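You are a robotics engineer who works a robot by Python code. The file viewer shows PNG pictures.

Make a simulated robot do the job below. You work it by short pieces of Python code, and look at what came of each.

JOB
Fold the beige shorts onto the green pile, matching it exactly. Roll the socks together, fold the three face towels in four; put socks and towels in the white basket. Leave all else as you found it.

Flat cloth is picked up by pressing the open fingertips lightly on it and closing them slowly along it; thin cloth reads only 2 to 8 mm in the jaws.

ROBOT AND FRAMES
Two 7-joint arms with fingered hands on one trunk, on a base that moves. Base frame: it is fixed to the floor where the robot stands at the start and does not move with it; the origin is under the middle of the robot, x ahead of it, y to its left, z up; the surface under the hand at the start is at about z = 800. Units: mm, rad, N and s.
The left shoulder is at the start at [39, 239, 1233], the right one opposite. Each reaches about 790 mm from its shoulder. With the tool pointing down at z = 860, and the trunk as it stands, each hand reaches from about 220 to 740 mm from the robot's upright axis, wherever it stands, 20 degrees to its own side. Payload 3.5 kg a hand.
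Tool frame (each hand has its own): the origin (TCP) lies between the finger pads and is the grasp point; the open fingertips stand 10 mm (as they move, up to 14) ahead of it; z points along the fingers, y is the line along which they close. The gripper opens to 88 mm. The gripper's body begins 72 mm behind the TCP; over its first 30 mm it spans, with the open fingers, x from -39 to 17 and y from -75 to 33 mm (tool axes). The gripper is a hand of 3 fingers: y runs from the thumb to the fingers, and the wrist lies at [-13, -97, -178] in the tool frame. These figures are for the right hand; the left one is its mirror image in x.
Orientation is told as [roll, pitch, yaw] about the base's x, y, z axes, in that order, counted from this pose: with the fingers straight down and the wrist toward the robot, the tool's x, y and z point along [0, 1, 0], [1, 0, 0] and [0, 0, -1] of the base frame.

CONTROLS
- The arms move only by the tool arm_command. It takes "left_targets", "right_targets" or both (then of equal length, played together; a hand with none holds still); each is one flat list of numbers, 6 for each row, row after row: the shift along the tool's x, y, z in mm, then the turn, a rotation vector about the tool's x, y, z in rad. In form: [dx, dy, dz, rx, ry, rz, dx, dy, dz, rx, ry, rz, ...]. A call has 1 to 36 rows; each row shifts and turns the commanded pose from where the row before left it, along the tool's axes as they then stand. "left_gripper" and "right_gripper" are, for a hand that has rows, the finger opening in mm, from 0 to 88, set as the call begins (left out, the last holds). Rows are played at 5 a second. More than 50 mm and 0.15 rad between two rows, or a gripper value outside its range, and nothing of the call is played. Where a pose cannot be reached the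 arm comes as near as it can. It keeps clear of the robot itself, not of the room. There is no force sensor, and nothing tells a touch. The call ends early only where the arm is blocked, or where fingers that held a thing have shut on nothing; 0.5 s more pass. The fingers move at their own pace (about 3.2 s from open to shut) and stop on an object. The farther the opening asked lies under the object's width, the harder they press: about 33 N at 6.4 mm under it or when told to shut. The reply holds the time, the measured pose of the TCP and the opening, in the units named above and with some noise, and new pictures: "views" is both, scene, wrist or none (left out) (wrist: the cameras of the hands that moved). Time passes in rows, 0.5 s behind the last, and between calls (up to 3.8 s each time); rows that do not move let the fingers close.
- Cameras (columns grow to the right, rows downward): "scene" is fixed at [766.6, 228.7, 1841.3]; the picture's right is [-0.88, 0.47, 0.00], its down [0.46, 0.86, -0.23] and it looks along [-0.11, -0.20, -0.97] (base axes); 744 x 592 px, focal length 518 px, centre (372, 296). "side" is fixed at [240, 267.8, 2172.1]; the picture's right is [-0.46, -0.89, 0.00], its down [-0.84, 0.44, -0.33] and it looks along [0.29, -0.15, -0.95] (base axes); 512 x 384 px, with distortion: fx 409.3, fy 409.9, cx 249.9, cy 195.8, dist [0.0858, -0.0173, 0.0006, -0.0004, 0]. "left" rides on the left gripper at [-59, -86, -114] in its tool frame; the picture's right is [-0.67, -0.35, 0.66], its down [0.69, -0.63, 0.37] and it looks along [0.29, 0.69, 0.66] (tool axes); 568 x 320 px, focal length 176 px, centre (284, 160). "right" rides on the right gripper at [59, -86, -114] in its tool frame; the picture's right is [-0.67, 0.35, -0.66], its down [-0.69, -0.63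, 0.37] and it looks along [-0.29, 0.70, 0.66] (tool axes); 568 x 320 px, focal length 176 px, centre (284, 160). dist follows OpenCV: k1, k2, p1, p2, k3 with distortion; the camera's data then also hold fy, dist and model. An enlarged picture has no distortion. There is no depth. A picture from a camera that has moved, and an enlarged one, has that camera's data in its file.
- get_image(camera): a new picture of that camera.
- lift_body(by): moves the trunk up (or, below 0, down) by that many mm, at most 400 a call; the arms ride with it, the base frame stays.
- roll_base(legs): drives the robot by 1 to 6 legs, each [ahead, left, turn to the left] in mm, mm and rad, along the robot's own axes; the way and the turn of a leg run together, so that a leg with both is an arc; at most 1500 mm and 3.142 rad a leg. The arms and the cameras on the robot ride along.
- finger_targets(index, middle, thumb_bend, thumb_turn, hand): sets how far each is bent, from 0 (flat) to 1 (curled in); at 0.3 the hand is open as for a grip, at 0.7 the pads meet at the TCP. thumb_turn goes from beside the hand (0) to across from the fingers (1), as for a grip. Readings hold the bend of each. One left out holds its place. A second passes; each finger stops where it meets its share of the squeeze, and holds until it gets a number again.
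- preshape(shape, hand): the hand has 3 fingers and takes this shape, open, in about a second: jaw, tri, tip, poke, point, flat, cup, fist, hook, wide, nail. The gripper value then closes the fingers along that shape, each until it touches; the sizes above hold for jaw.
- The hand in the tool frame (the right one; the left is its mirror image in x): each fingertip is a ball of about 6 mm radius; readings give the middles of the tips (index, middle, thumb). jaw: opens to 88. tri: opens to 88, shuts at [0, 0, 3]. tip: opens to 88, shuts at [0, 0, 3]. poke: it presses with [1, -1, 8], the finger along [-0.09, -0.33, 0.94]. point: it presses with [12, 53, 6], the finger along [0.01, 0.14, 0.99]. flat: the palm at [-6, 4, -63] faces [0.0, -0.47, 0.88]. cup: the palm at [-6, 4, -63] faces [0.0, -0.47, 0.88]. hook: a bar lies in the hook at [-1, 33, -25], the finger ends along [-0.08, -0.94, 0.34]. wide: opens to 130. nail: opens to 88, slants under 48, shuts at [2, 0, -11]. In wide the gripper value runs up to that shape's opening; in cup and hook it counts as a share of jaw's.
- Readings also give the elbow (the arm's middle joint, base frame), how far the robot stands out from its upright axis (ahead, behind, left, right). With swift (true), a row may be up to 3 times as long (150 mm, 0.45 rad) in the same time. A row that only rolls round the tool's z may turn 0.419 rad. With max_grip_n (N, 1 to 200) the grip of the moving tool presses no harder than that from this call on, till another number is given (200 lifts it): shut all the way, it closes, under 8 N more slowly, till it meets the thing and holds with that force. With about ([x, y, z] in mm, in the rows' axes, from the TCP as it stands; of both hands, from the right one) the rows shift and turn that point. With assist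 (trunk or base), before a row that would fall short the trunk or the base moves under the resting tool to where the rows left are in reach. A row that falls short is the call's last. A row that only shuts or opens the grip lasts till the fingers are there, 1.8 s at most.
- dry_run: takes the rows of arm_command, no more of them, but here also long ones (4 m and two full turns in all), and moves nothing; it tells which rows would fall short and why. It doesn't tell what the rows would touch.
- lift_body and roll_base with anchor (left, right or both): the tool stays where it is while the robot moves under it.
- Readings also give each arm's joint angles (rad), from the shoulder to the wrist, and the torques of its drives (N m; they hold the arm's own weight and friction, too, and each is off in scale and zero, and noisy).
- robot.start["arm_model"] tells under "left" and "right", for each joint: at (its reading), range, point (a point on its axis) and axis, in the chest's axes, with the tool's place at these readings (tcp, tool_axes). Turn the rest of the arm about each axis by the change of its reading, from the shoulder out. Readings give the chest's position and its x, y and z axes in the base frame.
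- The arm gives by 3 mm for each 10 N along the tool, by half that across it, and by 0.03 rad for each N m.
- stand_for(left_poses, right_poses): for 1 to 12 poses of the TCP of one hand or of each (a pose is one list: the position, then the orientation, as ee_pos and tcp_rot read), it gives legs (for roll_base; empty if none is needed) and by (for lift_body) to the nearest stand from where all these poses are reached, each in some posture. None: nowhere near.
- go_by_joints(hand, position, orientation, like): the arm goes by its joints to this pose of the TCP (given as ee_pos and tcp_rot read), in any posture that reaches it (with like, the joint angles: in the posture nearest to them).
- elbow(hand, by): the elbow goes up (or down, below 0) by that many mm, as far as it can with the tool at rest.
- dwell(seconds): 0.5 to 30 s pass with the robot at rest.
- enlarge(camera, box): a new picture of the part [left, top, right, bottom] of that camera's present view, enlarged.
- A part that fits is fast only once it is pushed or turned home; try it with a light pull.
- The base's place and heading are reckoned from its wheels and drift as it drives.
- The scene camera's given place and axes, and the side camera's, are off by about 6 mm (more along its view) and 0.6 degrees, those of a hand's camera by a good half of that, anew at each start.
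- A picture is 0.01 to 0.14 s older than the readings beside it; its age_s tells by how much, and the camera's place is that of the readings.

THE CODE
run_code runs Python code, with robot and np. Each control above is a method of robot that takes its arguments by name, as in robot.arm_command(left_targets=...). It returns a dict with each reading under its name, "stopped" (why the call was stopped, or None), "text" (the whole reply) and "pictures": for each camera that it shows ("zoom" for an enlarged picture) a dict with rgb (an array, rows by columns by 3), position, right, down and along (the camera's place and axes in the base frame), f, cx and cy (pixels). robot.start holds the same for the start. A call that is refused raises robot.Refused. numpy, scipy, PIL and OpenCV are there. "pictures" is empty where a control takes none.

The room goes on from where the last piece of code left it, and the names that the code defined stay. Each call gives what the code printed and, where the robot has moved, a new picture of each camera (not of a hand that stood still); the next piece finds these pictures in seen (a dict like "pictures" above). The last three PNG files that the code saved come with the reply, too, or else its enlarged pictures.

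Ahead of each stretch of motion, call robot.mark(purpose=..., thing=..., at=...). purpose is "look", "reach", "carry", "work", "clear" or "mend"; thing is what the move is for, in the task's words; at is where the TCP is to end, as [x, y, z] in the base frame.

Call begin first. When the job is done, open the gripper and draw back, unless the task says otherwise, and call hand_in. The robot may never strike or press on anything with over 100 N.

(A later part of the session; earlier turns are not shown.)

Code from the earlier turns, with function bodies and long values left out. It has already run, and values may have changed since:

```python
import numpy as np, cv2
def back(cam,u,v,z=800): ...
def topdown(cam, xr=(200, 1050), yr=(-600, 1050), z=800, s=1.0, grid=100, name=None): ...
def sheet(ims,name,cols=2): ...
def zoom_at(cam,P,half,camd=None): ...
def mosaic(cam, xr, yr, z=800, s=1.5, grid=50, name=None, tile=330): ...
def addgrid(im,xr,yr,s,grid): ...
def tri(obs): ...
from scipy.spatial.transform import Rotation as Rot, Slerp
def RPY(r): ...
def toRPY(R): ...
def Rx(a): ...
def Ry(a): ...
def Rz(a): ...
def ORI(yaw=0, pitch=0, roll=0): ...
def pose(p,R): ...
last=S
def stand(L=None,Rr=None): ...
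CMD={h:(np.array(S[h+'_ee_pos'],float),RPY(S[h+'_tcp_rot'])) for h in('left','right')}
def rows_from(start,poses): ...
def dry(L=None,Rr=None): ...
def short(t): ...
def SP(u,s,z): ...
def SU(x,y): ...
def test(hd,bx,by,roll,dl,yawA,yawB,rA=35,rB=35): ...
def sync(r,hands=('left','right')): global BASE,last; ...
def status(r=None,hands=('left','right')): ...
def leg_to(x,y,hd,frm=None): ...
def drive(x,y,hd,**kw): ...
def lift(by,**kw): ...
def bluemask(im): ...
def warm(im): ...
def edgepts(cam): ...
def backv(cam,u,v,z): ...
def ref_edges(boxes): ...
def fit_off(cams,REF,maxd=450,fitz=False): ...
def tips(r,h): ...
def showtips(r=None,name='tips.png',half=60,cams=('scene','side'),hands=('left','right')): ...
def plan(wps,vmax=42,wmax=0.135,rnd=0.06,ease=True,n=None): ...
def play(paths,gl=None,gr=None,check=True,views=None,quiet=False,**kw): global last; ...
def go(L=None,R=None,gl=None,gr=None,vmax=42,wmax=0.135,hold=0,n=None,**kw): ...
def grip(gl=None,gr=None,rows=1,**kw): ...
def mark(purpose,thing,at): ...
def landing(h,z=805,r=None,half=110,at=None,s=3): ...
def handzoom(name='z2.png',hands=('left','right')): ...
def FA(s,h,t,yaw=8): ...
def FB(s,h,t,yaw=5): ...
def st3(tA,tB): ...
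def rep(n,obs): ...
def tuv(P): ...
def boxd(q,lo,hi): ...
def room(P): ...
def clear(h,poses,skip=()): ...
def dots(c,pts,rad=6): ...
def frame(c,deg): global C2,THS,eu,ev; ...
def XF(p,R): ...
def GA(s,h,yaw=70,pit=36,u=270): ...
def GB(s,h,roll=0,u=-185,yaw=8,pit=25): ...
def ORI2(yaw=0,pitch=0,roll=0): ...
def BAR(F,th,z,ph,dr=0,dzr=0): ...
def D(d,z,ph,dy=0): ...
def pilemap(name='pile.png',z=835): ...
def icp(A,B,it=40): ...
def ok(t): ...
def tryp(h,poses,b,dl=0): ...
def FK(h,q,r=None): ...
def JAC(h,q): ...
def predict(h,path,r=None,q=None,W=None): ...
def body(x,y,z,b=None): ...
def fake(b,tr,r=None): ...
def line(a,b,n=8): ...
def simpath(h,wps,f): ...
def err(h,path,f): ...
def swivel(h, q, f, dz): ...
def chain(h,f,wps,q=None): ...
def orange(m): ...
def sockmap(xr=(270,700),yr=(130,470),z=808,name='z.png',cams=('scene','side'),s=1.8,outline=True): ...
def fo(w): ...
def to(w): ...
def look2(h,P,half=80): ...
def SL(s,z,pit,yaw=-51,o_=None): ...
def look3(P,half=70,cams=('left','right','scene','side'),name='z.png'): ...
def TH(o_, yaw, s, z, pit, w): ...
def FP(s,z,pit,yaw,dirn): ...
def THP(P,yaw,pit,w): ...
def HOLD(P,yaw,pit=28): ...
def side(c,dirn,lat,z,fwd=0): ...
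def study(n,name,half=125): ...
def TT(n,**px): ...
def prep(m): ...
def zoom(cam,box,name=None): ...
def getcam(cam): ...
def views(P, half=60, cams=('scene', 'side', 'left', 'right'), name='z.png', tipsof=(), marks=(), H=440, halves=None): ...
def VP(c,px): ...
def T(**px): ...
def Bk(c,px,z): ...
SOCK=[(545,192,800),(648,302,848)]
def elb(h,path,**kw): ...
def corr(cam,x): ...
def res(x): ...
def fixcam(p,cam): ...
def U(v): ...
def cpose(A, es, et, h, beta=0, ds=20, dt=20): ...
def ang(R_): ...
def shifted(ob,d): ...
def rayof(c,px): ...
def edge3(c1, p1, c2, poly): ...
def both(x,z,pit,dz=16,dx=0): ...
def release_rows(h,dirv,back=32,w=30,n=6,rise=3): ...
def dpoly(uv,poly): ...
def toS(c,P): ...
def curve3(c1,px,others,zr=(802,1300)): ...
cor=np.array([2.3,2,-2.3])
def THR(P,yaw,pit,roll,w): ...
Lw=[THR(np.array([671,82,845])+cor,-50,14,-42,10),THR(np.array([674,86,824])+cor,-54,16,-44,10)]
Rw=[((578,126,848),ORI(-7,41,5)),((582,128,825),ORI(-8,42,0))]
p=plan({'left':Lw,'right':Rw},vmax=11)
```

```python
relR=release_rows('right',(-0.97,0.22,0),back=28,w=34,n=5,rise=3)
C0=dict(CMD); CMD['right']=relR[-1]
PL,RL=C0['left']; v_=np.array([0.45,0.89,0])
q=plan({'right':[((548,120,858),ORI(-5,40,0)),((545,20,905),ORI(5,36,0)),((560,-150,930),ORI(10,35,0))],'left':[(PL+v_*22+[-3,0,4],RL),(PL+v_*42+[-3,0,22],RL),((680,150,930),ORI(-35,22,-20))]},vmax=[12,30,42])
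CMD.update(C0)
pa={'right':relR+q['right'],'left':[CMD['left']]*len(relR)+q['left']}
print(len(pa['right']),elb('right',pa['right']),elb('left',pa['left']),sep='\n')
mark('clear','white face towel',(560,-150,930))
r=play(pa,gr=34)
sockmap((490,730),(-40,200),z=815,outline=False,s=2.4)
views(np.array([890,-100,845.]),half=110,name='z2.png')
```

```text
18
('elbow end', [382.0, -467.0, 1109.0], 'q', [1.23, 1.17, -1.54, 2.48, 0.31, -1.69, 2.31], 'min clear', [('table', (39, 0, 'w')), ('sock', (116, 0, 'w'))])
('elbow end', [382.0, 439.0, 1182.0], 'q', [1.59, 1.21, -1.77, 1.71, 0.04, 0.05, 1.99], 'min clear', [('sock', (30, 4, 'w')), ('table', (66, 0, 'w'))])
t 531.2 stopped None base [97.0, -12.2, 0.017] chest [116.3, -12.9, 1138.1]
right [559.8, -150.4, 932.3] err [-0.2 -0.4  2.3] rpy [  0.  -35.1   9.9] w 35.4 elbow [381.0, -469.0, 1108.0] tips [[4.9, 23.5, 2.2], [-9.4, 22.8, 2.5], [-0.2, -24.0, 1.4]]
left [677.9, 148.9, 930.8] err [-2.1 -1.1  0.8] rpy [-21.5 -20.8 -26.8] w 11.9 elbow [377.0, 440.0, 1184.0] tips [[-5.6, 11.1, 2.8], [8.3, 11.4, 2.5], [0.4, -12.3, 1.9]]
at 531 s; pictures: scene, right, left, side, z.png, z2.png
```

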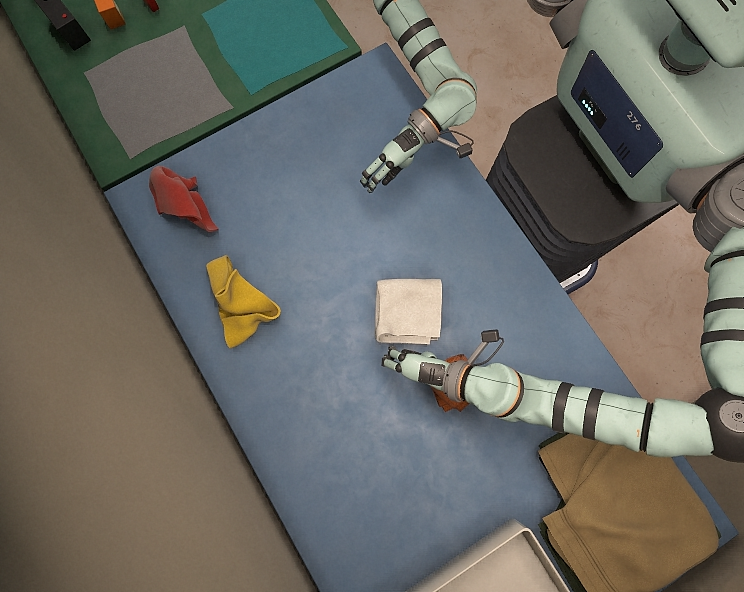

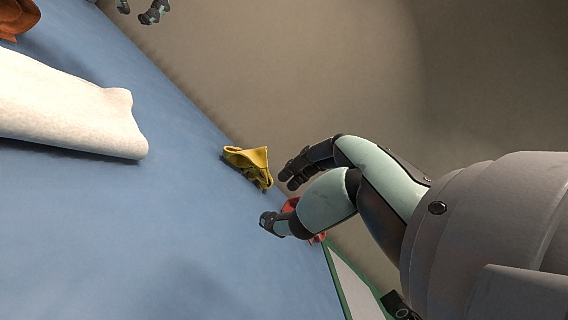

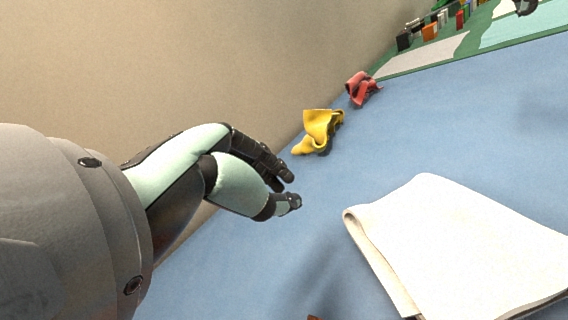

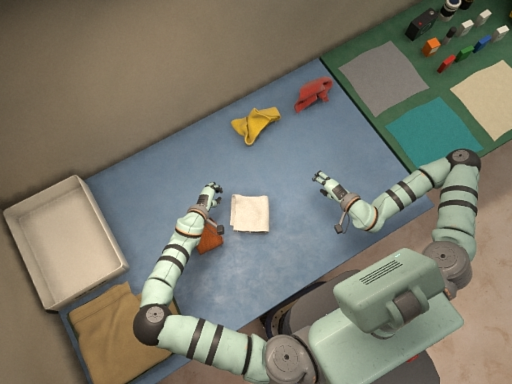

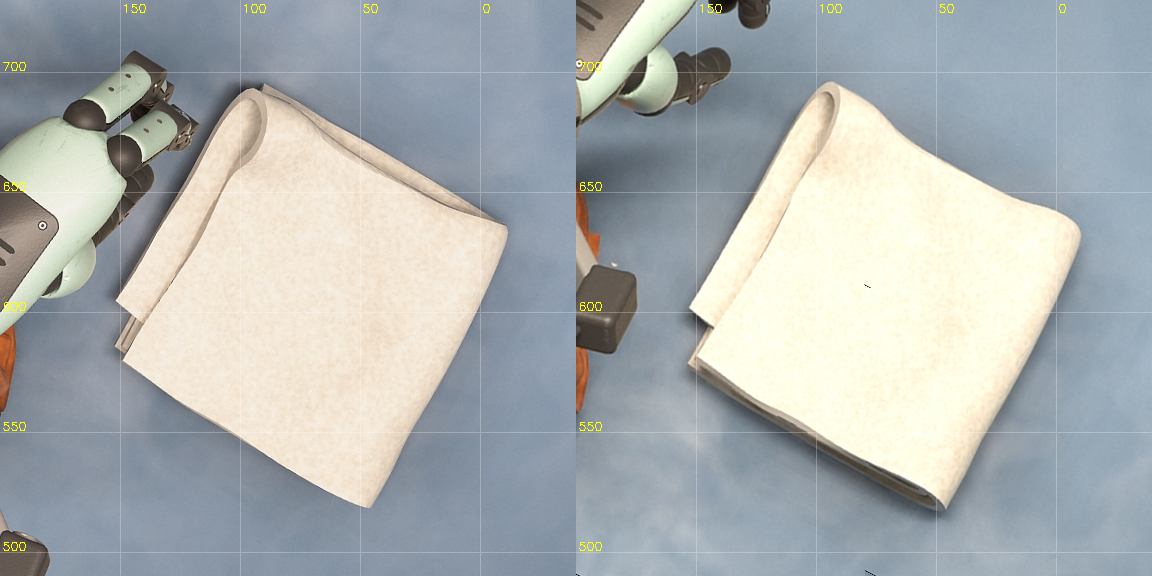

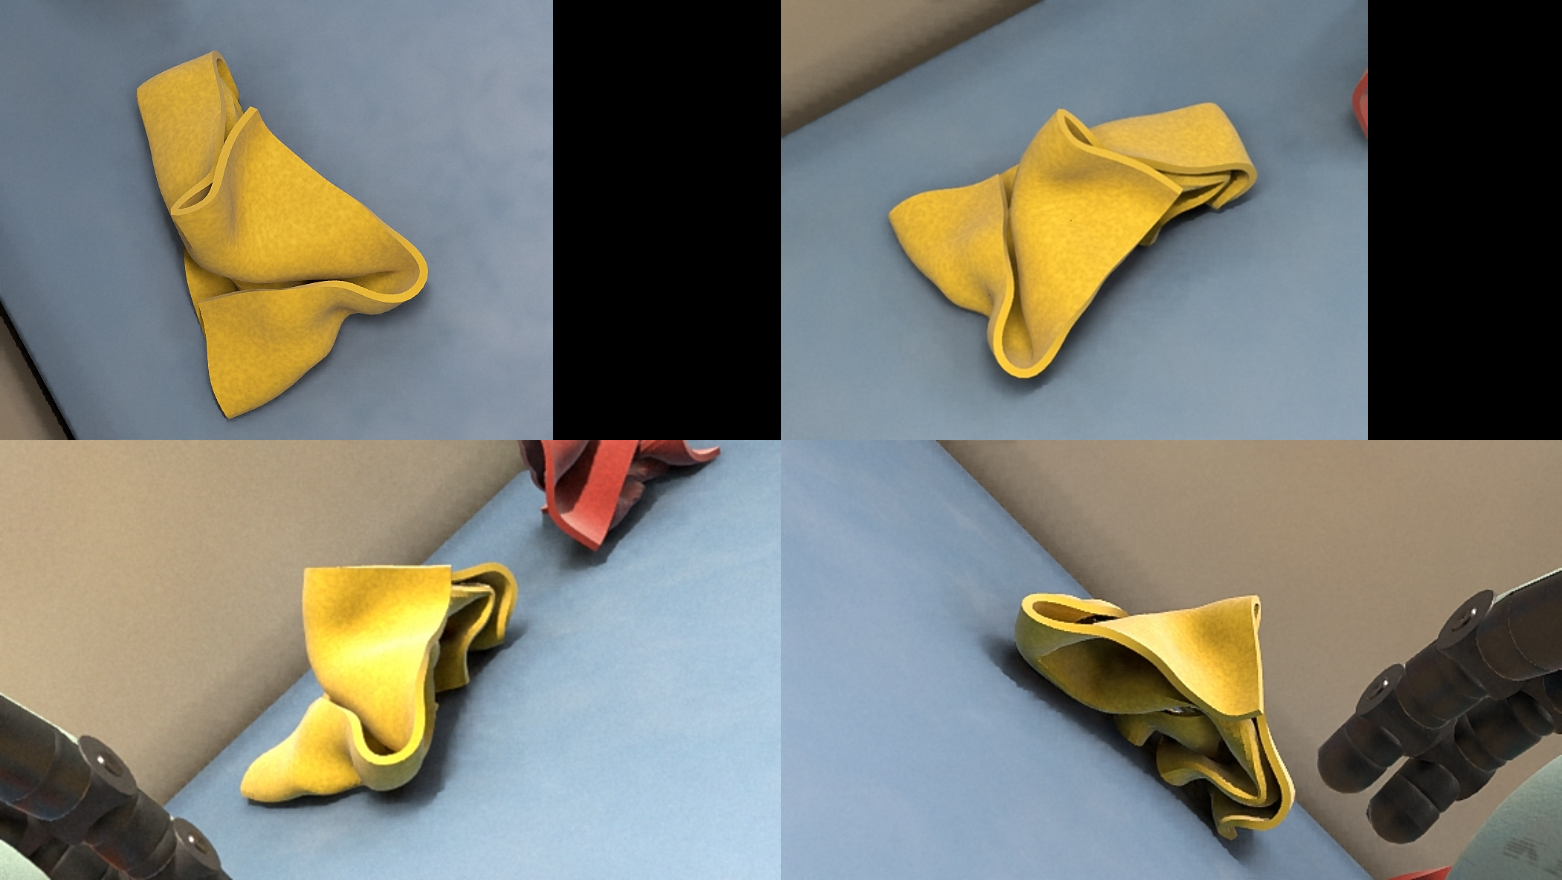

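```python
Ay=T(scene=(254,108),side=(1181,190),left=(451,567),right=(1260,715)); print('A',Ay)
print('peak',T(scene=(174,212),side=(1061,111),left=(305,569),right=(1257,598)))
e1={'side':[(1181,190),(1150,228),(1110,272),(1075,325),(1050,360)],'left':[(451,567),(449,600),(440,630),(428,660),(428,700),(422,740)],'right':[(1260,715),(1225,715),(1195,697),(1165,660),(1135,640),(1095,628)]}
for px in ((272,135),(300,163),(335,192),(370,218),(405,243)): print('e1',curve3('scene',px,e1,zr=(805,920)))
e2={'side':[(1181,190),(1150,172),(1120,155),(1090,145),(1070,128),(1061,111)],'left':[(451,567),(380,567),(305,569)],'right':[(1260,715),(1260,670),(1256,630),(1257,598)]}
for px in ((240,130),(225,155),(215,180),(200,203)): print('e2',curve3('scene',px,e2,zr=(805,930)))
```

```text
A (array([ 873.9, -148.5,  866.5]), [2.3, 1.5, 4.5, 3.8])
peak (array([ 925.1, -106.8,  896.6]), [3.5, 2.8, 4.6, 5.1])
e1 (array([ 872.3, -137.9,  855.9]), array([3., 8., 4.]))
e1 (array([ 866.7, -120.1,  850.1]), array([4., 8., 5.]))
e1 (array([857.4, -97.5, 852.3]), array([7., 3., 1.]))
e1 (array([848.1, -78.6, 847.7]), array([9., 2., 2.]))
e1 (array([838.6, -60.4, 841.7]), array([ 7.,  2., 14.]))
e2 (array([ 883.7, -142.3,  870.6]), array([3., 5., 7.]))
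e2 (array([ 894.6, -131.2,  878.5]), array([3., 5., 7.]))
e2 (array([ 903.1, -119.4,  886.1]), array([3., 5., 7.]))
e2 (array([ 913.1, -109.7,  893.7]), array([1., 3., 7.]))
at 531 s; pictures: none, as the robot has not moved
```

```python
print('lobe',T(scene=(216,53),side=(1252,172),left=(505,568),right=(1290,800)),T(scene=(139,92),side=(1213,104)))
lob={'side':[(1252,172),(1200,170),(1160,165),(1120,150)],'left':[(505,568),(480,567),(455,572)],'right':[(1290,800),(1278,760),(1265,720)]}
for px in ((217,80),(222,105),(224,130)): print('lobe edge',curve3('scene',px,lob,zr=(805,900)))
Pn,Rn=cpose(Ay[0],(-7,28,-15),(21,17,12),'right',10,ds=21,dt=19)
Ry_=Rn@Rot.from_rotvec([0,0,np.radians(-22)]).as_matrix()
print(Pn,Rn.round(2),Ry_.round(2),sep='\n')
def fake2(b,tr):
    f=fake(b,-90)
    if tr==-220:
        M=Rz(b[2]); f['chest axes']=(M@Ry(20.3)).T.tolist(); f['chest position']=(M@np.array([78,0,996.])+[b[0],b[1],0]).tolist()
    return f
for b in ((97,-170,1),(97,-140,1),(85,-170,6)):
    f=fake2(b,-220); print(b)
    q=chain('right',f,[(np.array([760,-300,930.]),ORI(5,15,35)),(Pn-Ry_[:,2]*60,Ry_),(Pn,Ry_)])
```

```text
lobe (array([ 879.5, -191.7,  844.3]), [3.3, 3.7, 3.4, 2.7]) (array([ 925.3, -198.8,  832.1]), [1.1, 1.1])
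lobe edge (array([ 885.6, -180.4,  847.9]), array([9., 7., 3.]))
lobe edge (array([ 887.8, -163.7,  856.6]), array([5., 6., 5.]))
lobe edge (array([ 892.1, -150.6,  858.6]), array([ 0., 22.,  3.]))
[ 883.92701257 -124.70486051  867.10719548]
[[ 0.78  0.62 -0.08]
 [ 0.29 -0.24  0.93]
 [ 0.56 -0.74 -0.37]]
[[ 0.49  0.87 -0.08]
 [ 0.36 -0.12  0.93]
 [ 0.79 -0.48 -0.37]]
(97, -170, 1)
   right err 0.3 ('elbow end', [542.0, -392.0, 979.0], 'q', [1.81, 0.46, -1.19, 0.56, 2.27, -0.87, 1.26], 'min clear', [('table', (6, 0, 'w')), ('table2', (35, 0, 'fore'))]) (-24, 0, 'palm', 'table')
(97, -140, 1)
   right err 0.3 ('elbow end', [542.0, -391.0, 982.0], 'q', [1.8, 0.56, -1.25, 0.65, 2.35, -0.86, 1.23], 'min clear', [('table', (6, 0, 'w')), ('table2', (43, 0, 'fore'))]) (-24, 0, 'palm', 'table')
(85, -170, 6)
   right err 0.3 ('elbow end', [549.0, -408.0, 982.0], 'q', [1.77, 0.64, -1.25, 0.71, 2.28, -0.82, 1.3], 'min clear', [('table', (5, 0, 'w')), ('table2', (42, 0, 'fore'))]) (-24, 0, 'palm', 'table')
at 531 s; pictures: none, as the robot has not moved
```

```python
WHITE=[(515,-12,800),(695,153,832)]
mark('reach','corner of the yellow face towel',(884,-120,866))
r=drive(100,-160,1)
Rst=THR((842,-150,842),30,55,-20,36)
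p=plan({'right':[((740,-240,890),ORI(22,48,-10)),Rst],'left':[((620,10,985),ORI(-25,18,-45)),((600,10,1040),ORI(-15,10,-72))]},vmax=[42,30])
print(len(p['right']),elb('right',p['right']),clear('right',p['right']),elb('left',p['left']),sep='\n')
print(dry(L=p['left'],Rr=p['right']))
```

```text
t 533.2 stopped None base [101.9, -169.2, 0.014] chest [120.2, -163.4, 1138.1]
left [682.0, -2.7, 930.5] err [0. 0. 0.] rpy [-21.7 -20.6 -26.9] w 11.9 elbow [382.0, 289.0, 1185.0] tips [[-5.6, 11.1, 2.8], [8.3, 11.4, 2.5], [0.4, -12.3, 1.9]]
right [563.4, -301.8, 932.2] err [0. 0. 0.] rpy [  0.  -35.1   9.7] w 35.4 elbow [384.0, -620.0, 1108.0] tips [[4.9, 23.5, 2.2], [-9.4, 22.8, 2.5], [-0.2, -24.0, 1.4]]
12
('elbow end', [462.0, -366.0, 1034.0], 'q', [1.4, 0.24, -1.79, 0.6, -0.97, -0.7, 2.82], 'min clear', [('table', (33, 11, 'w')), ('table2', (157, 6, 'fore'))])
(16, 11, 'cam', 'table')
('elbow end', [300.0, 347.0, 1183.0], 'q', [1.34, 1.54, -1.46, 1.99, 0.47, 0.35, 2.19], 'min clear', [('sock', (153, 0, 'w')), ('table', (193, 0, 'w'))])
every row is in reach
left fingertips at the last pose, as now bent (base frame): [[610.0, 5.0, 1044.0], [612.0, 10.0, 1031.0], [588.0, 10.0, 1039.0]]
right fingertips at the last pose, as now bent (base frame): [[857.0, -120.0, 878.0], [863.0, -131.0, 882.0], [841.0, -149.0, 844.0]]
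at 533 s; pictures: scene, right, left, side
```

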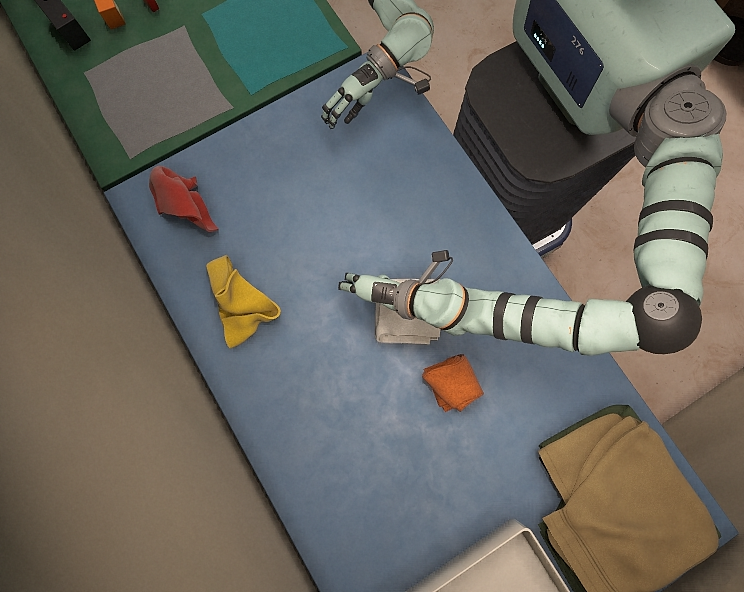

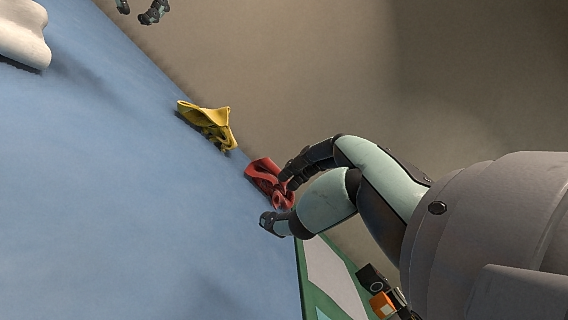

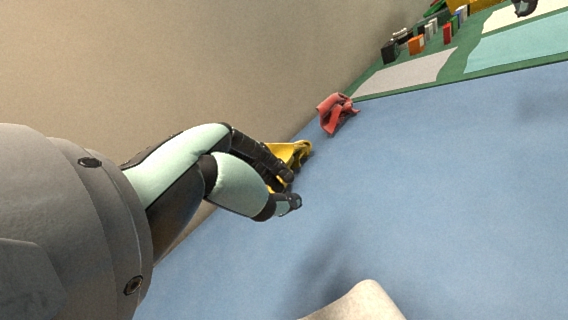

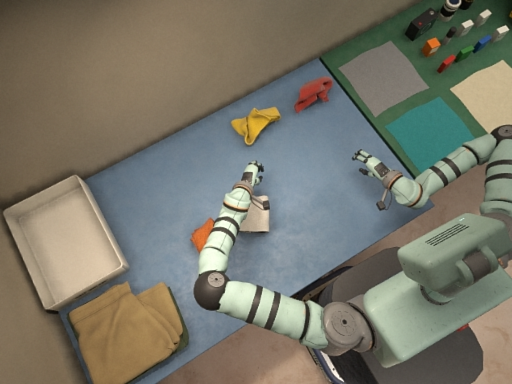

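```python
r=lift(-50)
p=plan({'right':[((740,-245,885),ORI(22,48,-10)),Rst],'left':[((650,10,975),ORI(-25,18,-45)),((630,10,1040),ORI(-15,10,-72))]},vmax=[42,30])
print(len(p['right']),elb('right',p['right']),clear('right',p['right']),elb('left',p['left']),sep='\n')
r=play(p,gl=36,gr=36)
views(np.array([872,-135,858.]),half=55,name='z2.png',tipsof=('right',),marks=[Ay[0]])
```

```text
t 534.4 stopped None base [101.9, -169.2, 0.014] chest [139.3, -159.8, 1084.8]
left [681.4, -0.6, 882.0] err [0. 0. 0.] rpy [-21.9 -20.5 -26.8] w 11.9 elbow [392.0, 298.0, 1137.0] tips [[-5.6, 11.1, 2.8], [8.3, 11.4, 2.5], [0.4, -12.3, 1.9]]
right [563.2, -299.9, 879.7] err [0. 0. 0.] rpy [  0.3 -34.4   9.9] w 35.4 elbow [179.0, -377.0, 775.0] tips [[4.9, 23.5, 2.2], [-9.4, 22.8, 2.5], [-0.3, -22.7, 1.8]]
[[0.9753, 0.0151, -0.2205], [-0.0161, 0.9999, -0.003], [0.2204, 0.0064, 0.9754]] [-166.0, 289.0]
12
('elbow end', [427.0, -384.0, 886.0], 'q', [1.02, 0.17, -0.42, 1.03, 0.1, -0.08, 0.07], 'min clear', [('table', (-41, 5, 'elbow')), ('table2', (26, 6, 'elbow'))])
(16, 11, 'cam', 'table')
('elbow end', [324.0, 333.0, 1189.0], 'q', [2.0, 1.57, -2.0, 1.97, 0.64, 0.43, 2.15], 'min clear', [('sock', (108, 0, 'w')), ('table', (147, 0, 'w'))])
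STOPPED stopped in row 4 (right hand): the arm was blocked; the commanded pose is now the measured one
t 535.6 stopped stopped in row 4 (right hand): the arm was blocked; the commanded pose is now the measured one base [101.8, -169.2, 0.014] chest [137.6, -161.7, 1084.9]
right [605.4, -285.0, 880.4] err [-243.3 -147.6   17.6] rpy [ -2.6 -38.1  14.7] w 36.4 elbow [224.0, -427.0, 778.0] tips [[5.0, 23.7, 2.9], [-8.4, 23.5, 3.1], [-0.2, -24.4, 2.2]]
left [672.9, 1.2, 905.4] err [  42.9   -8.8 -134.6] rpy [-28.  -19.5 -22.9] w 36.4 elbow [381.0, 304.0, 1150.0] tips [[-5.1, 24.0, 3.4], [9.0, 24.1, 2.7], [-0.4, -23.9, 2.1]]
at 536 s; pictures: scene, right, left, side, z2.png
```

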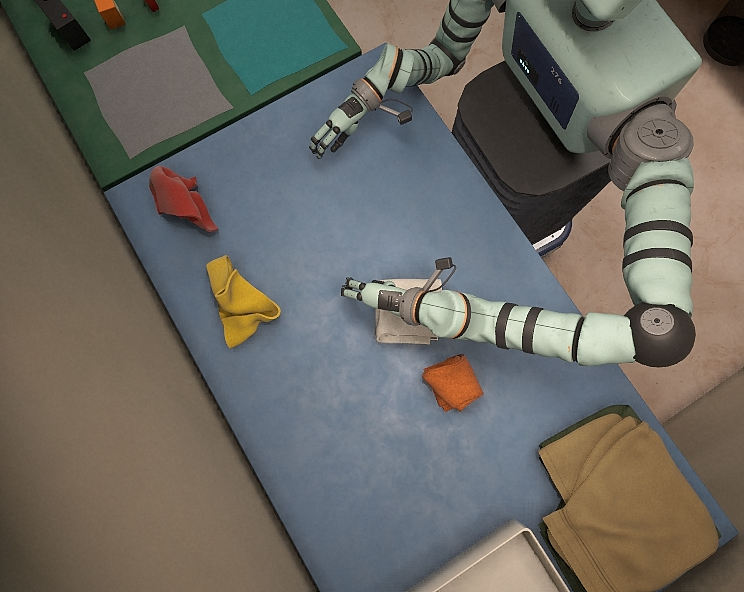

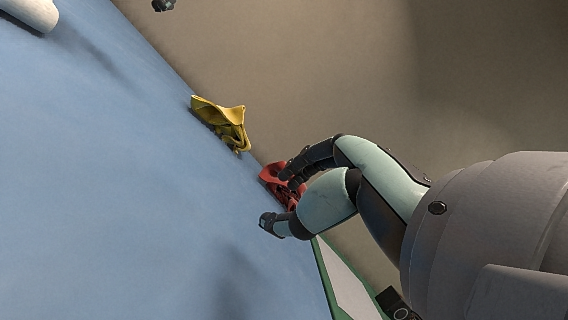

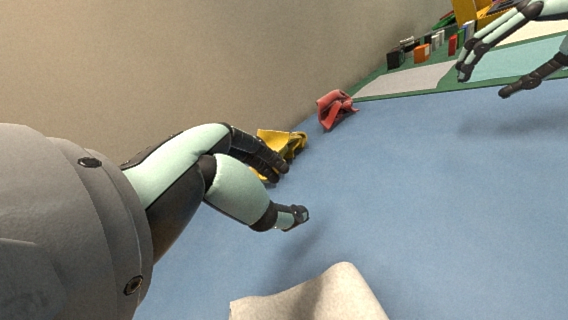

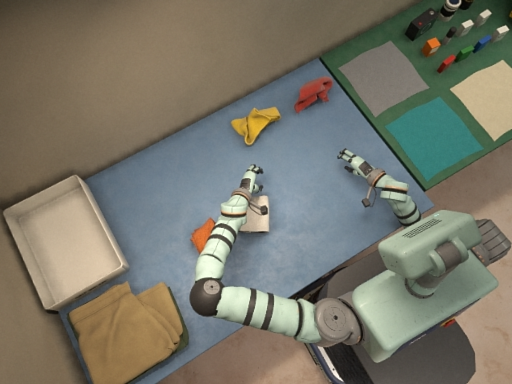

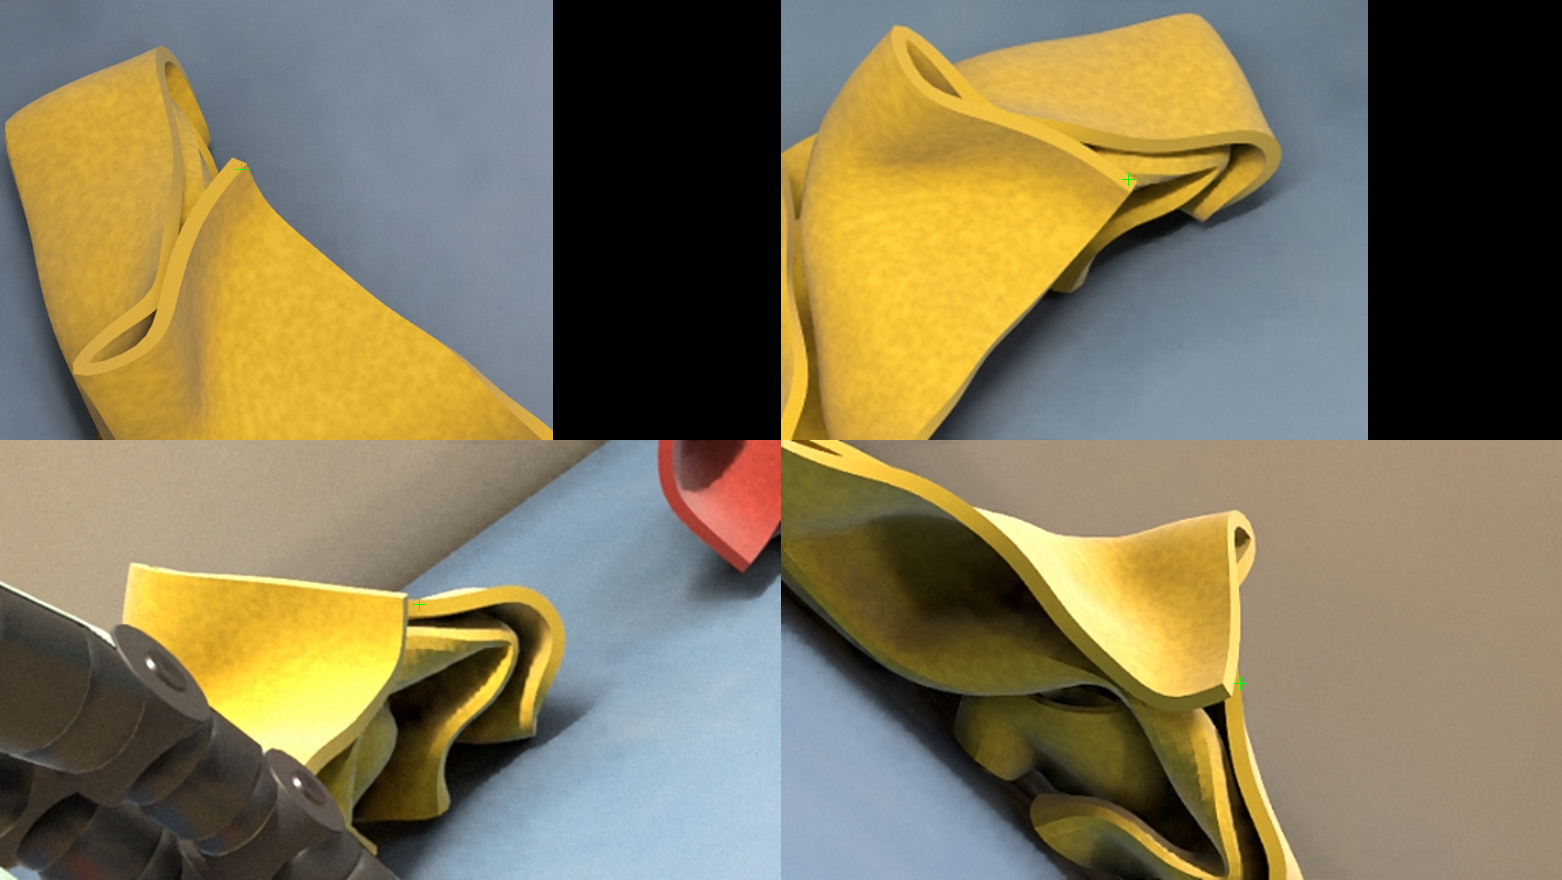

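```python
sync(last); print(last['text'])
o=predict('right',[CMD['right']]); pts=o[0][1]; print(np.round(pts))
for t in np.linspace(0,1,6):
    P=pts[3]+(pts[5]-pts[3])*t; print(P.round(),{k:round(float(v)) for k,v in room(P).items() if v<200})
_play0=play
def play(paths,gl=None,gr=None,check=True,views=None,quiet=False,minclear=8,**kw):
    for h in paths:
        e=elb(h,paths[h])
        if e[-1][0][1][0]<minclear: raise RuntimeError('clearance %s %s'%(h,e))
    return _play0(paths,gl,gr,check,views,quiet,**kw)
```

```text
time_s: 535.6
left_ee_pos: [672.9, 1.2, 905.4]
left_tcp_rot: [-0.489, -0.34, -0.4]
left_grip_width: 36.4
left_shape: jaw
left_bend: [0.54, 0.53, 0.53, 1.0]
left_fingertips: [[-5.1, 24.0, 3.4], [9.0, 24.1, 2.7], [-0.4, -23.9, 2.1]]
left_joint angles: [1.742, 1.351, -1.824, 1.864, 0.379, 0.035, 1.78]
left_joint torques: [11.03, 3.3, 5.63, -0.49, -0.01, 0.2, -0.15]
left_elbow: [381.0, 304.0, 1150.0]
right_ee_pos: [605.4, -285.0, 880.4]
right_tcp_rot: [-0.045, -0.665, 0.257]
right_grip_width: 36.4
right_shape: jaw
right_bend: [0.54, 0.53, 0.53, 1.0]
right_fingertips: [[5.0, 23.7, 2.9], [-8.4, 23.5, 3.1], [-0.2, -24.4, 2.2]]
right_joint angles: [0.26, 0.122, -0.227, 2.37, 0.278, -1.262, 0.49]
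right_joint torques: [5.06, -0.52, 1.01, 3.55, -0.04, 0.44, 0.25]
right_elbow: [224.0, -427.0, 778.0]
left joints allow a turn about the tool's z of: [6.283, -2.443]
right joints allow a turn about the tool's z of: [0.349, -6.109]
trunk travel left (down, up): [-166.0, 289.0]
robot x, y, heading: [101.8, -169.2, 0.014]
stands out: [630.0, 250.0, 540.0, 320.0]
chest position: [137.6, -161.7, 1084.9]
chest axes: [[0.9756, 0.0158, -0.2188], [-0.0164, 0.9999, -0.0011], [0.2187, 0.0047, 0.9758]]
stopped in row 4 (right hand): the arm was blocked; the commanded pose is now the measured one
[[ 177. -334. 1078.]
 [ 183. -401. 1078.]
 [ 187. -411.  988.]
 [ 223. -427.  779.]
 [ 302. -396.  823.]
 [ 426. -337.  961.]
 [ 478. -325.  947.]]
[ 223. -427.  779.] {'table': 109, 'table2': 196}
[ 264. -409.  815.] {'table': 69, 'table2': 169}
[ 304. -391.  852.] {'table': 58, 'table2': 153}
[ 345. -373.  888.] {'table': 88, 'table2': 158}
[ 386. -355.  924.] {'table': 124, 'table2': 182}
[ 426. -337.  961.] {'table': 161}
at 536 s; pictures: none, as the robot has not moved
```

```python
mark('mend','right elbow',CMD['right'][0])
r=robot.elbow(hand='right',by=230); sync(r,['right']); status(r)
p=plan({'right':[((740,-240,885),ORI(22,48,-10)),Rst],'left':[((650,10,975),ORI(-25,18,-45)),((630,10,1040),ORI(-15,10,-72))]},vmax=[42,30])
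print(len(p['right']),elb('right',p['right']),clear('right',p['right']),elb('left',p['left']),sep='\n')
views(np.array([872,-135,858.]),half=55,name='z2.png',marks=[Ay[0]])
```

```text
t 537.2 stopped stopped (right hand): the arm was blocked; the commanded pose is now the measured one base [101.9, -169.1, 0.016] chest [139.7, -161.8, 1084.8]
left [673.4, 1.2, 905.2] err [ 0.5  0.  -0.2] rpy [-28.  -19.5 -22.8] w 36.4 elbow [380.0, 305.0, 1150.0] tips [[-5.1, 24.0, 3.4], [9.0, 24.1, 2.7], [-0.4, -23.9, 2.1]]
right [595.5, -284.0, 887.6] err [0. 0. 0.] rpy [ -2.5 -38.1  14.7] w 36.4 elbow [220.0, -427.0, 777.0] tips [[5.0, 23.7, 2.9], [-8.4, 23.5, 3.1], [-0.2, -24.4, 2.2]]
11
('elbow end', [427.0, -386.0, 885.0], 'q', [1.02, 0.17, -0.42, 1.03, 0.02, -0.09, 0.15], 'min clear', [('table', (-40, 4, 'elbow')), ('table2', (20, 5, 'elbow'))])
(16, 10, 'cam', 'table')
('elbow end', [323.0, 331.0, 1190.0], 'q', [2.0, 1.57, -2.0, 1.97, 0.64, 0.43, 2.15], 'min clear', [('sock', (122, 0, 'w')), ('table', (163, 0, 'w'))])
at 537 s; pictures: scene, right, side, z2.png
```

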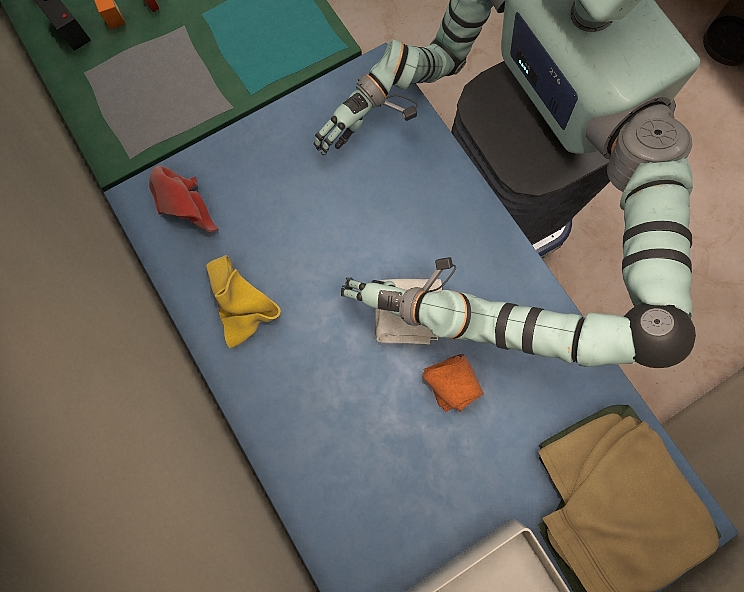

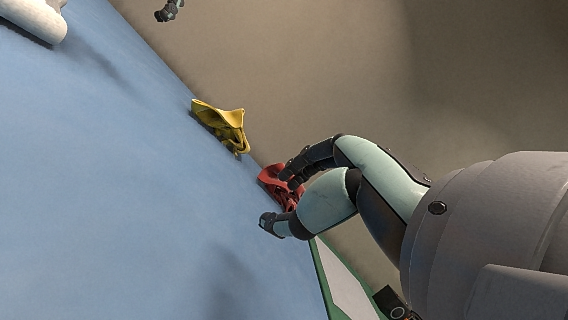

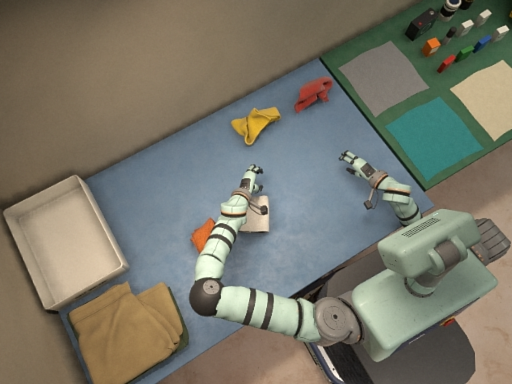

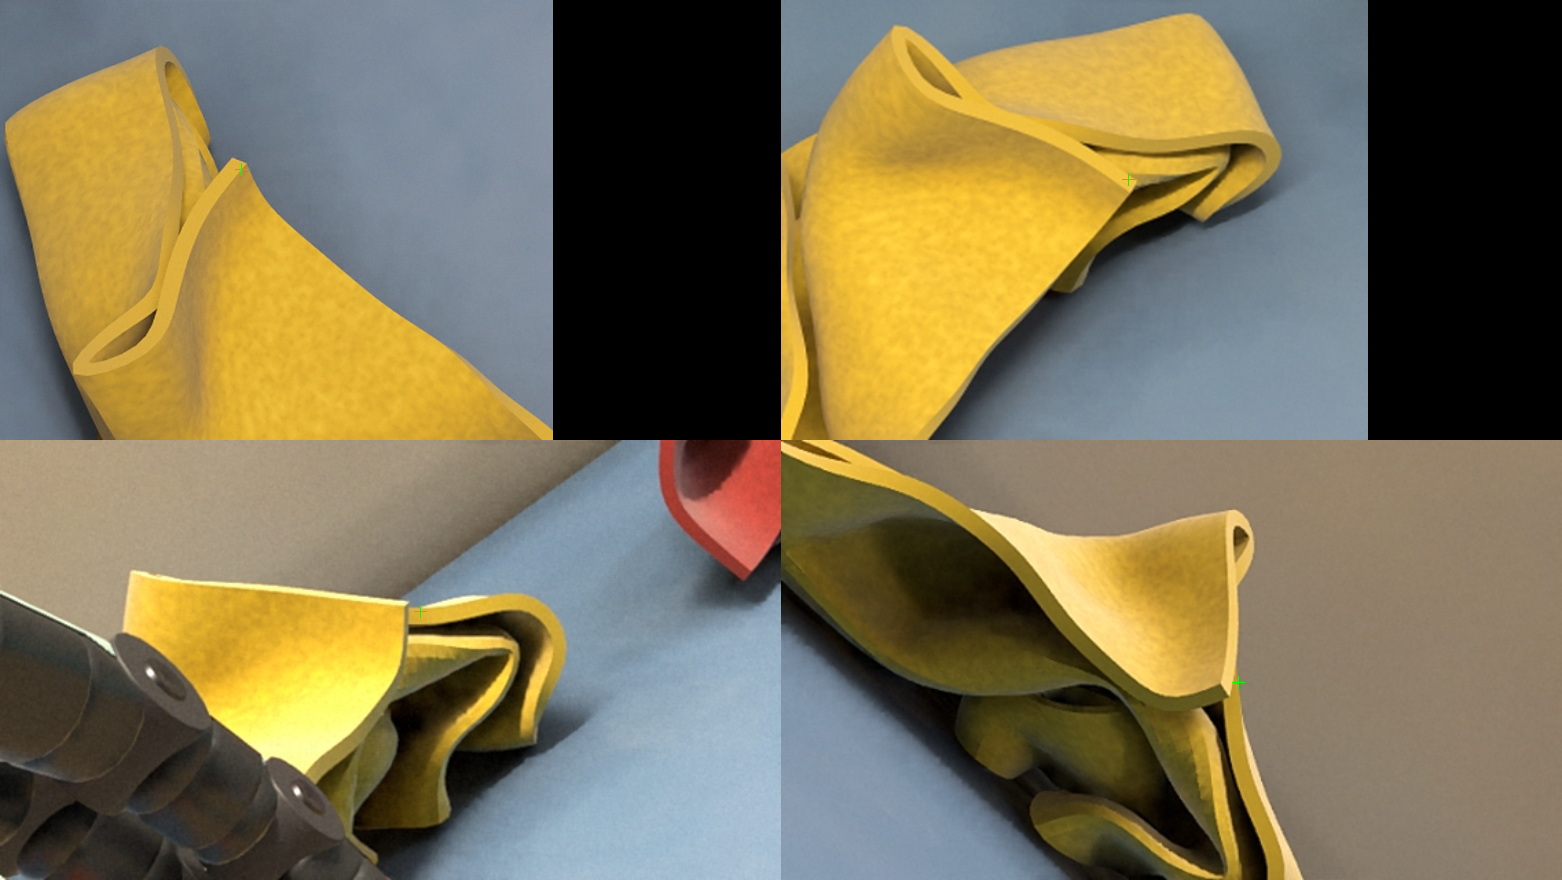

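```python
print(last['right_joint angles'],last['right_joint torques'])
views(np.array([320,-400,830.]),half=150,name='z2.png',cams=('scene','side','left'))
P0,R0_=CMD['right']
def fore_clear(path):
    o=predict('right',path); out=[]
    for q,pts in o:
        out.append((round(min(min(room(pts[3]+(pts[5]-pts[3])*t)['table'],room(pts[3]+(pts[4]-pts[3])*t)['table']) for t in np.linspace(0,1,11))),round(q[3],2),pts[3].round().tolist()))
    return out
print(fore_clear([CMD['right']]))
for d,Rw_ in (((0,0,70),R0_),((-20,0,60),R0_),((0,60,70),R0_),((20,40,90),ORI(15,25,10))):
    p=plan({'right':[(P0+d,Rw_)]},vmax=25)
    print(d,fore_clear(p['right']))
```

```text
[0.248, 0.122, -0.243, 2.421, 0.279, -1.307, 0.51] [4.2, -0.21, 0.91, 4.13, 0.06, 0.5, 0.28]
left not in view
[(41, np.float64(2.41), [221.0, -427.0, 778.0])]
(0, 0, 70) [(40, np.float64(2.42), [225.0, -425.0, 778.0]), (40, np.float64(2.45), [239.0, -417.0, 780.0]), (37, np.float64(2.48), [260.0, -404.0, 784.0]), (32, np.float64(2.5), [276.0, -391.0, 788.0]), (31, np.float64(2.5), [280.0, -386.0, 790.0])]
(-20, 0, 60) [(41, np.float64(2.42), [223.0, -426.0, 778.0]), (43, np.float64(2.46), [231.0, -418.0, 779.0]), (46, np.float64(2.51), [239.0, -394.0, 780.0]), (59, np.float64(2.51), [228.0, -301.0, 795.0]), (62, np.float64(2.51), [228.0, -288.0, 800.0])]
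(0, 60, 70) [(40, np.float64(2.41), [224.0, -423.0, 778.0]), (39, np.float64(2.42), [236.0, -408.0, 779.0]), (38, np.float64(2.43), [251.0, -387.0, 782.0]), (35, np.float64(2.43), [266.0, -365.0, 787.0]), (33, np.float64(2.42), [277.0, -349.0, 793.0]), (32, np.float64(2.42), [280.0, -344.0, 795.0])]
(20, 40, 90) [(39, np.float64(2.41), [228.0, -422.0, 779.0]), (34, np.float64(2.42), [255.0, -402.0, 783.0]), (25, np.float64(2.41), [288.0, -373.0, 793.0]), (13, np.float64(2.38), [319.0, -343.0, 810.0]), (27, np.float64(2.35), [341.0, -321.0, 827.0]), (32, np.float64(2.33), [347.0, -315.0, 832.0])]
at 537 s; pictures: z2.png
```

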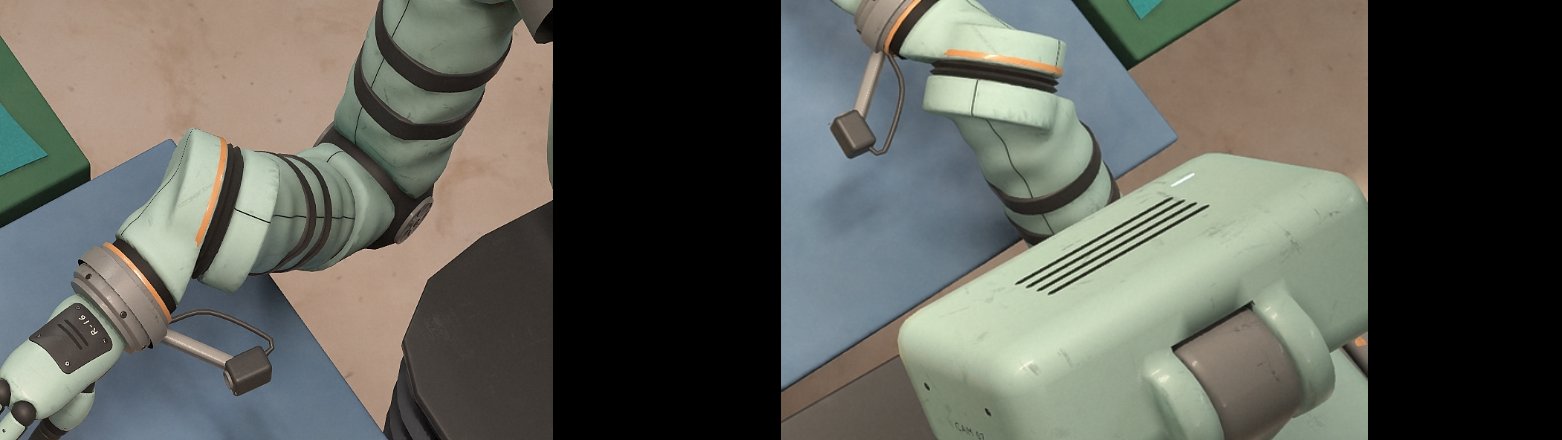

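```python
def elb(h,path,**kw):
    o=predict(h,path,**kw); best={}
    for i,(q,pts) in enumerate(o):
        for n,P,rr in (('elbow',pts[3],58),('fore0',pts[4],44),('fore1',(2*pts[4]+pts[5])/3,44),('fore2',(pts[4]+2*pts[5])/3,48),('w',pts[5],55)):
            d=room(P); d['pile']=boxd(P,(300,420,800),(585,745,850)); 
            for k,bx in OBST.items(): d[k]=boxd(P,*bx)
            for k,v in d.items():
                if v-rr<best.get(k,(1e9,))[0]: best[k]=(round(float(v-rr)),i,n)
    b=sorted(best.items(),key=lambda kv:kv[1][0])[:2]
    return 'elbow end',o[-1][1][3].round().tolist(),'q',o[-1][0].round(2).tolist(),'min clear',b
OBST={'sock':SOCK,'white':[(530,0,800),(685,150,830)]}
r=lift(55)
print(fore_clear([CMD['right']]))
```

```text
t 538.5 stopped None base [101.8, -169.1, 0.014] chest [117.7, -162.2, 1143.9]
left [673.7, 1.0, 959.2] err [0. 0. 0.] rpy [-28.3 -19.4 -22.9] w 36.4 elbow [375.0, 290.0, 1213.0] tips [[-5.1, 24.0, 3.4], [9.0, 24.1, 2.7], [-0.4, -23.9, 2.1]]
right [595.9, -284.1, 941.6] err [0. 0. 0.] rpy [ -2.6 -38.   14.8] w 36.4 elbow [204.0, -401.0, 840.0] tips [[5.0, 23.7, 2.9], [-8.4, 23.5, 3.1], [-0.2, -24.4, 2.2]]
[[0.989, 0.0162, -0.1473], [-0.0165, 0.9999, -0.0008], [0.1473, 0.0032, 0.9891]] [-221.0, 234.0]
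[(95, np.float64(2.32), [205.0, -401.0, 840.0])]
at 538 s; pictures: scene, right, left, side
```

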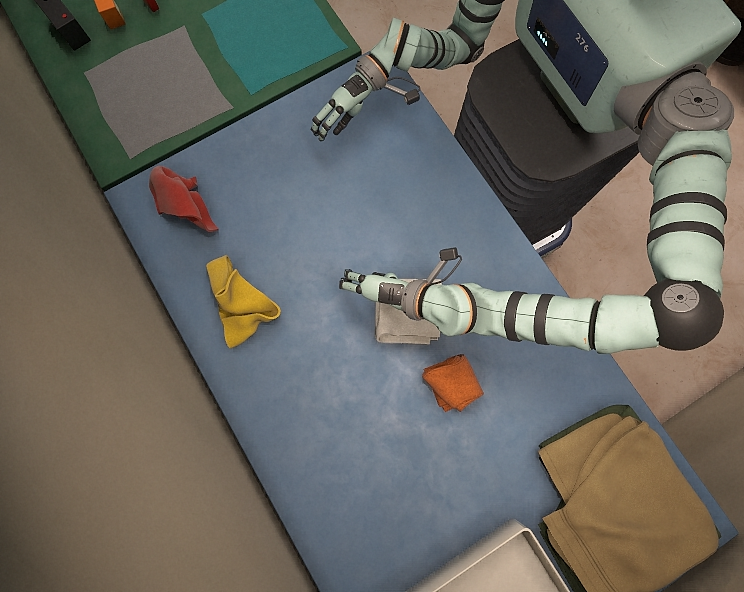

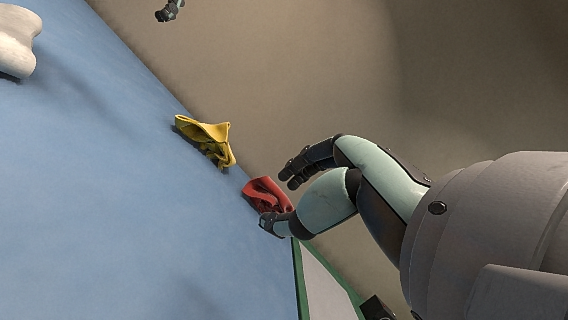

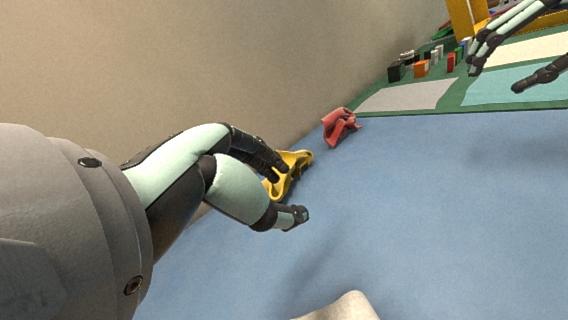

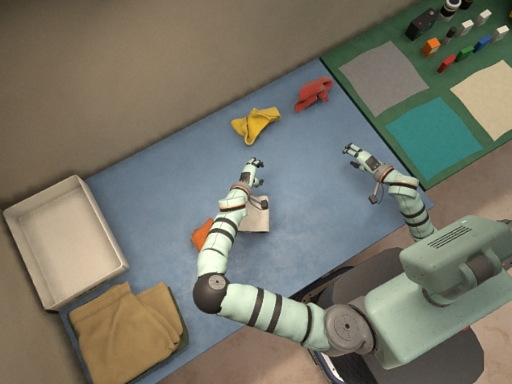

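```python
r=robot.elbow(hand='right',by=160); sync(r,['right']); status(r,['right'])
up=np.array([0,0,55.])
Rst=THR((838,-152,843),30,55,-18,36)
p=plan({'right':[((740,-235,935),ORI(22,48,-10)),(Rst[0]+up,Rst[1])],'left':[((655,5,1020),ORI(-22,15,-48)),((630,10,1090),ORI(-15,10,-72))]},vmax=[42,36])
print(len(p['right']),elb('right',p['right']),clear('right',p['right']),elb('left',p['left']),sep='\n')
```

```text
t 540.1 stopped None base [101.8, -169.1, 0.014] chest [117.8, -162.8, 1144.1]
right [595.4, -285.1, 942.2] err [0. 0. 0.] rpy [ -2.7 -38.2  14.7] w 36.4 elbow [333.0, -612.0, 998.0] tips [[5.0, 23.7, 2.9], [-8.4, 23.5, 3.1], [-0.2, -24.4, 2.2]]
10
('elbow end', [440.0, -405.0, 997.0], 'q', [1.14, 0.3, -0.88, 0.87, -1.38, -0.25, 2.13], 'min clear', [('table', (89, 9, 'w')), ('table2', (127, 6, 'elbow'))])
(74, 9, 'cam', 'table')
('elbow end', [326.0, 312.0, 1264.0], 'q', [2.0, 1.44, -2.15, 1.87, 0.78, 0.55, 1.98], 'min clear', [('sock', (173, 0, 'w')), ('white', (187, 0, 'w'))])
at 540 s; pictures: scene, side
```

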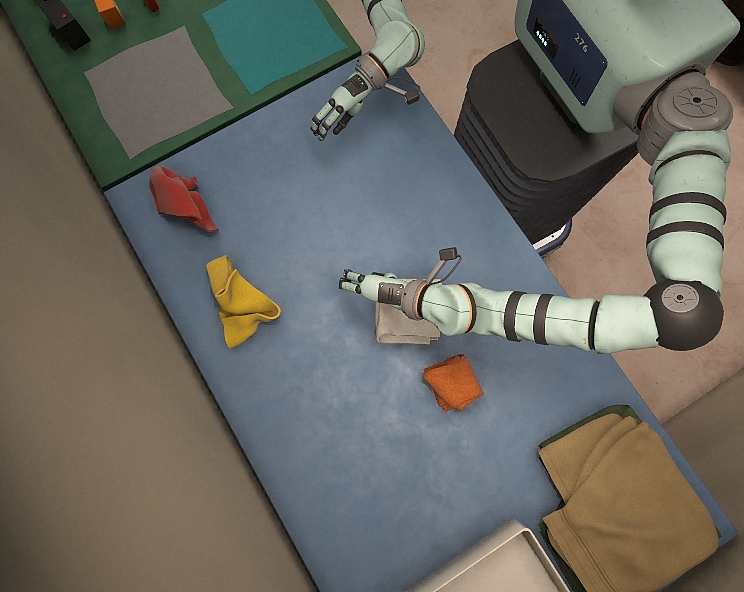

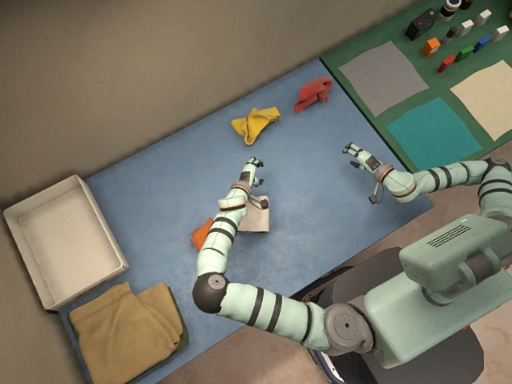

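```python
mark('reach','corner of the yellow face towel',(884,-120,866))
r=play(p)
if not r['stopped']:
    r=lift(-50)
    print(elb('right',[CMD['right']]),tips(r,'right').round())
views(np.array([872,-135,858.]),half=55,name='z2.png',tipsof=('right',),marks=[Ay[0]])
```

```text
t 542.7 stopped None base [101.8, -169.1, 0.014] chest [118.7, -162.1, 1143.6]
right [846.7, -138.9, 917.8] err [ 1.7  1.2 -1.2] rpy [-29.2 -51.2  53.7] w 36.4 elbow [441.0, -408.0, 998.0] tips [[5.0, 23.7, 2.9], [-8.4, 23.5, 3.1], [-0.2, -24.4, 2.2]]
left [629.9, 9.4, 1090.3] err [-0.1 -0.6  0.3] rpy [-71.8  -3.1  -5.3] w 36.4 elbow [320.0, 313.0, 1265.0] tips [[-5.1, 24.0, 3.4], [9.0, 24.1, 2.7], [-0.4, -23.9, 2.1]]
t 543.9 stopped None base [101.9, -169.1, 0.014] chest [138.1, -161.5, 1090.3]
left [628.2, 10.1, 1041.9] err [0. 0. 0.] rpy [-72.2  -3.2  -5.1] w 36.4 elbow [314.0, 338.0, 1177.0] tips [[-5.1, 24.0, 3.4], [9.0, 24.1, 2.7], [-0.4, -23.9, 2.1]]
right [845.5, -138.6, 870.5] err [0. 0. 0.] rpy [-29.3 -51.2  53.9] w 36.4 elbow [433.0, -406.0, 901.0] tips [[5.0, 23.7, 2.9], [-8.4, 23.5, 3.1], [-0.2, -24.4, 2.2]]
[[0.9767, 0.0158, -0.214], [-0.0165, 0.9999, -0.0013], [0.214, 0.0048, 0.9768]] [-171.0, 284.0]
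('elbow end', [434.0, -402.0, 900.0], 'q', [1.04, 0.24, -0.55, 1.05, -0.59, -0.12, 0.96], 'min clear', [('table', (39, 0, 'fore0')), ('table2', (70, 0, 'elbow'))]) [[ 854. -122.  886.]
 [ 861. -133.  890.]
 [ 838. -151.  850.]]
at 544 s; pictures: scene, right, left, side, z2.png
```

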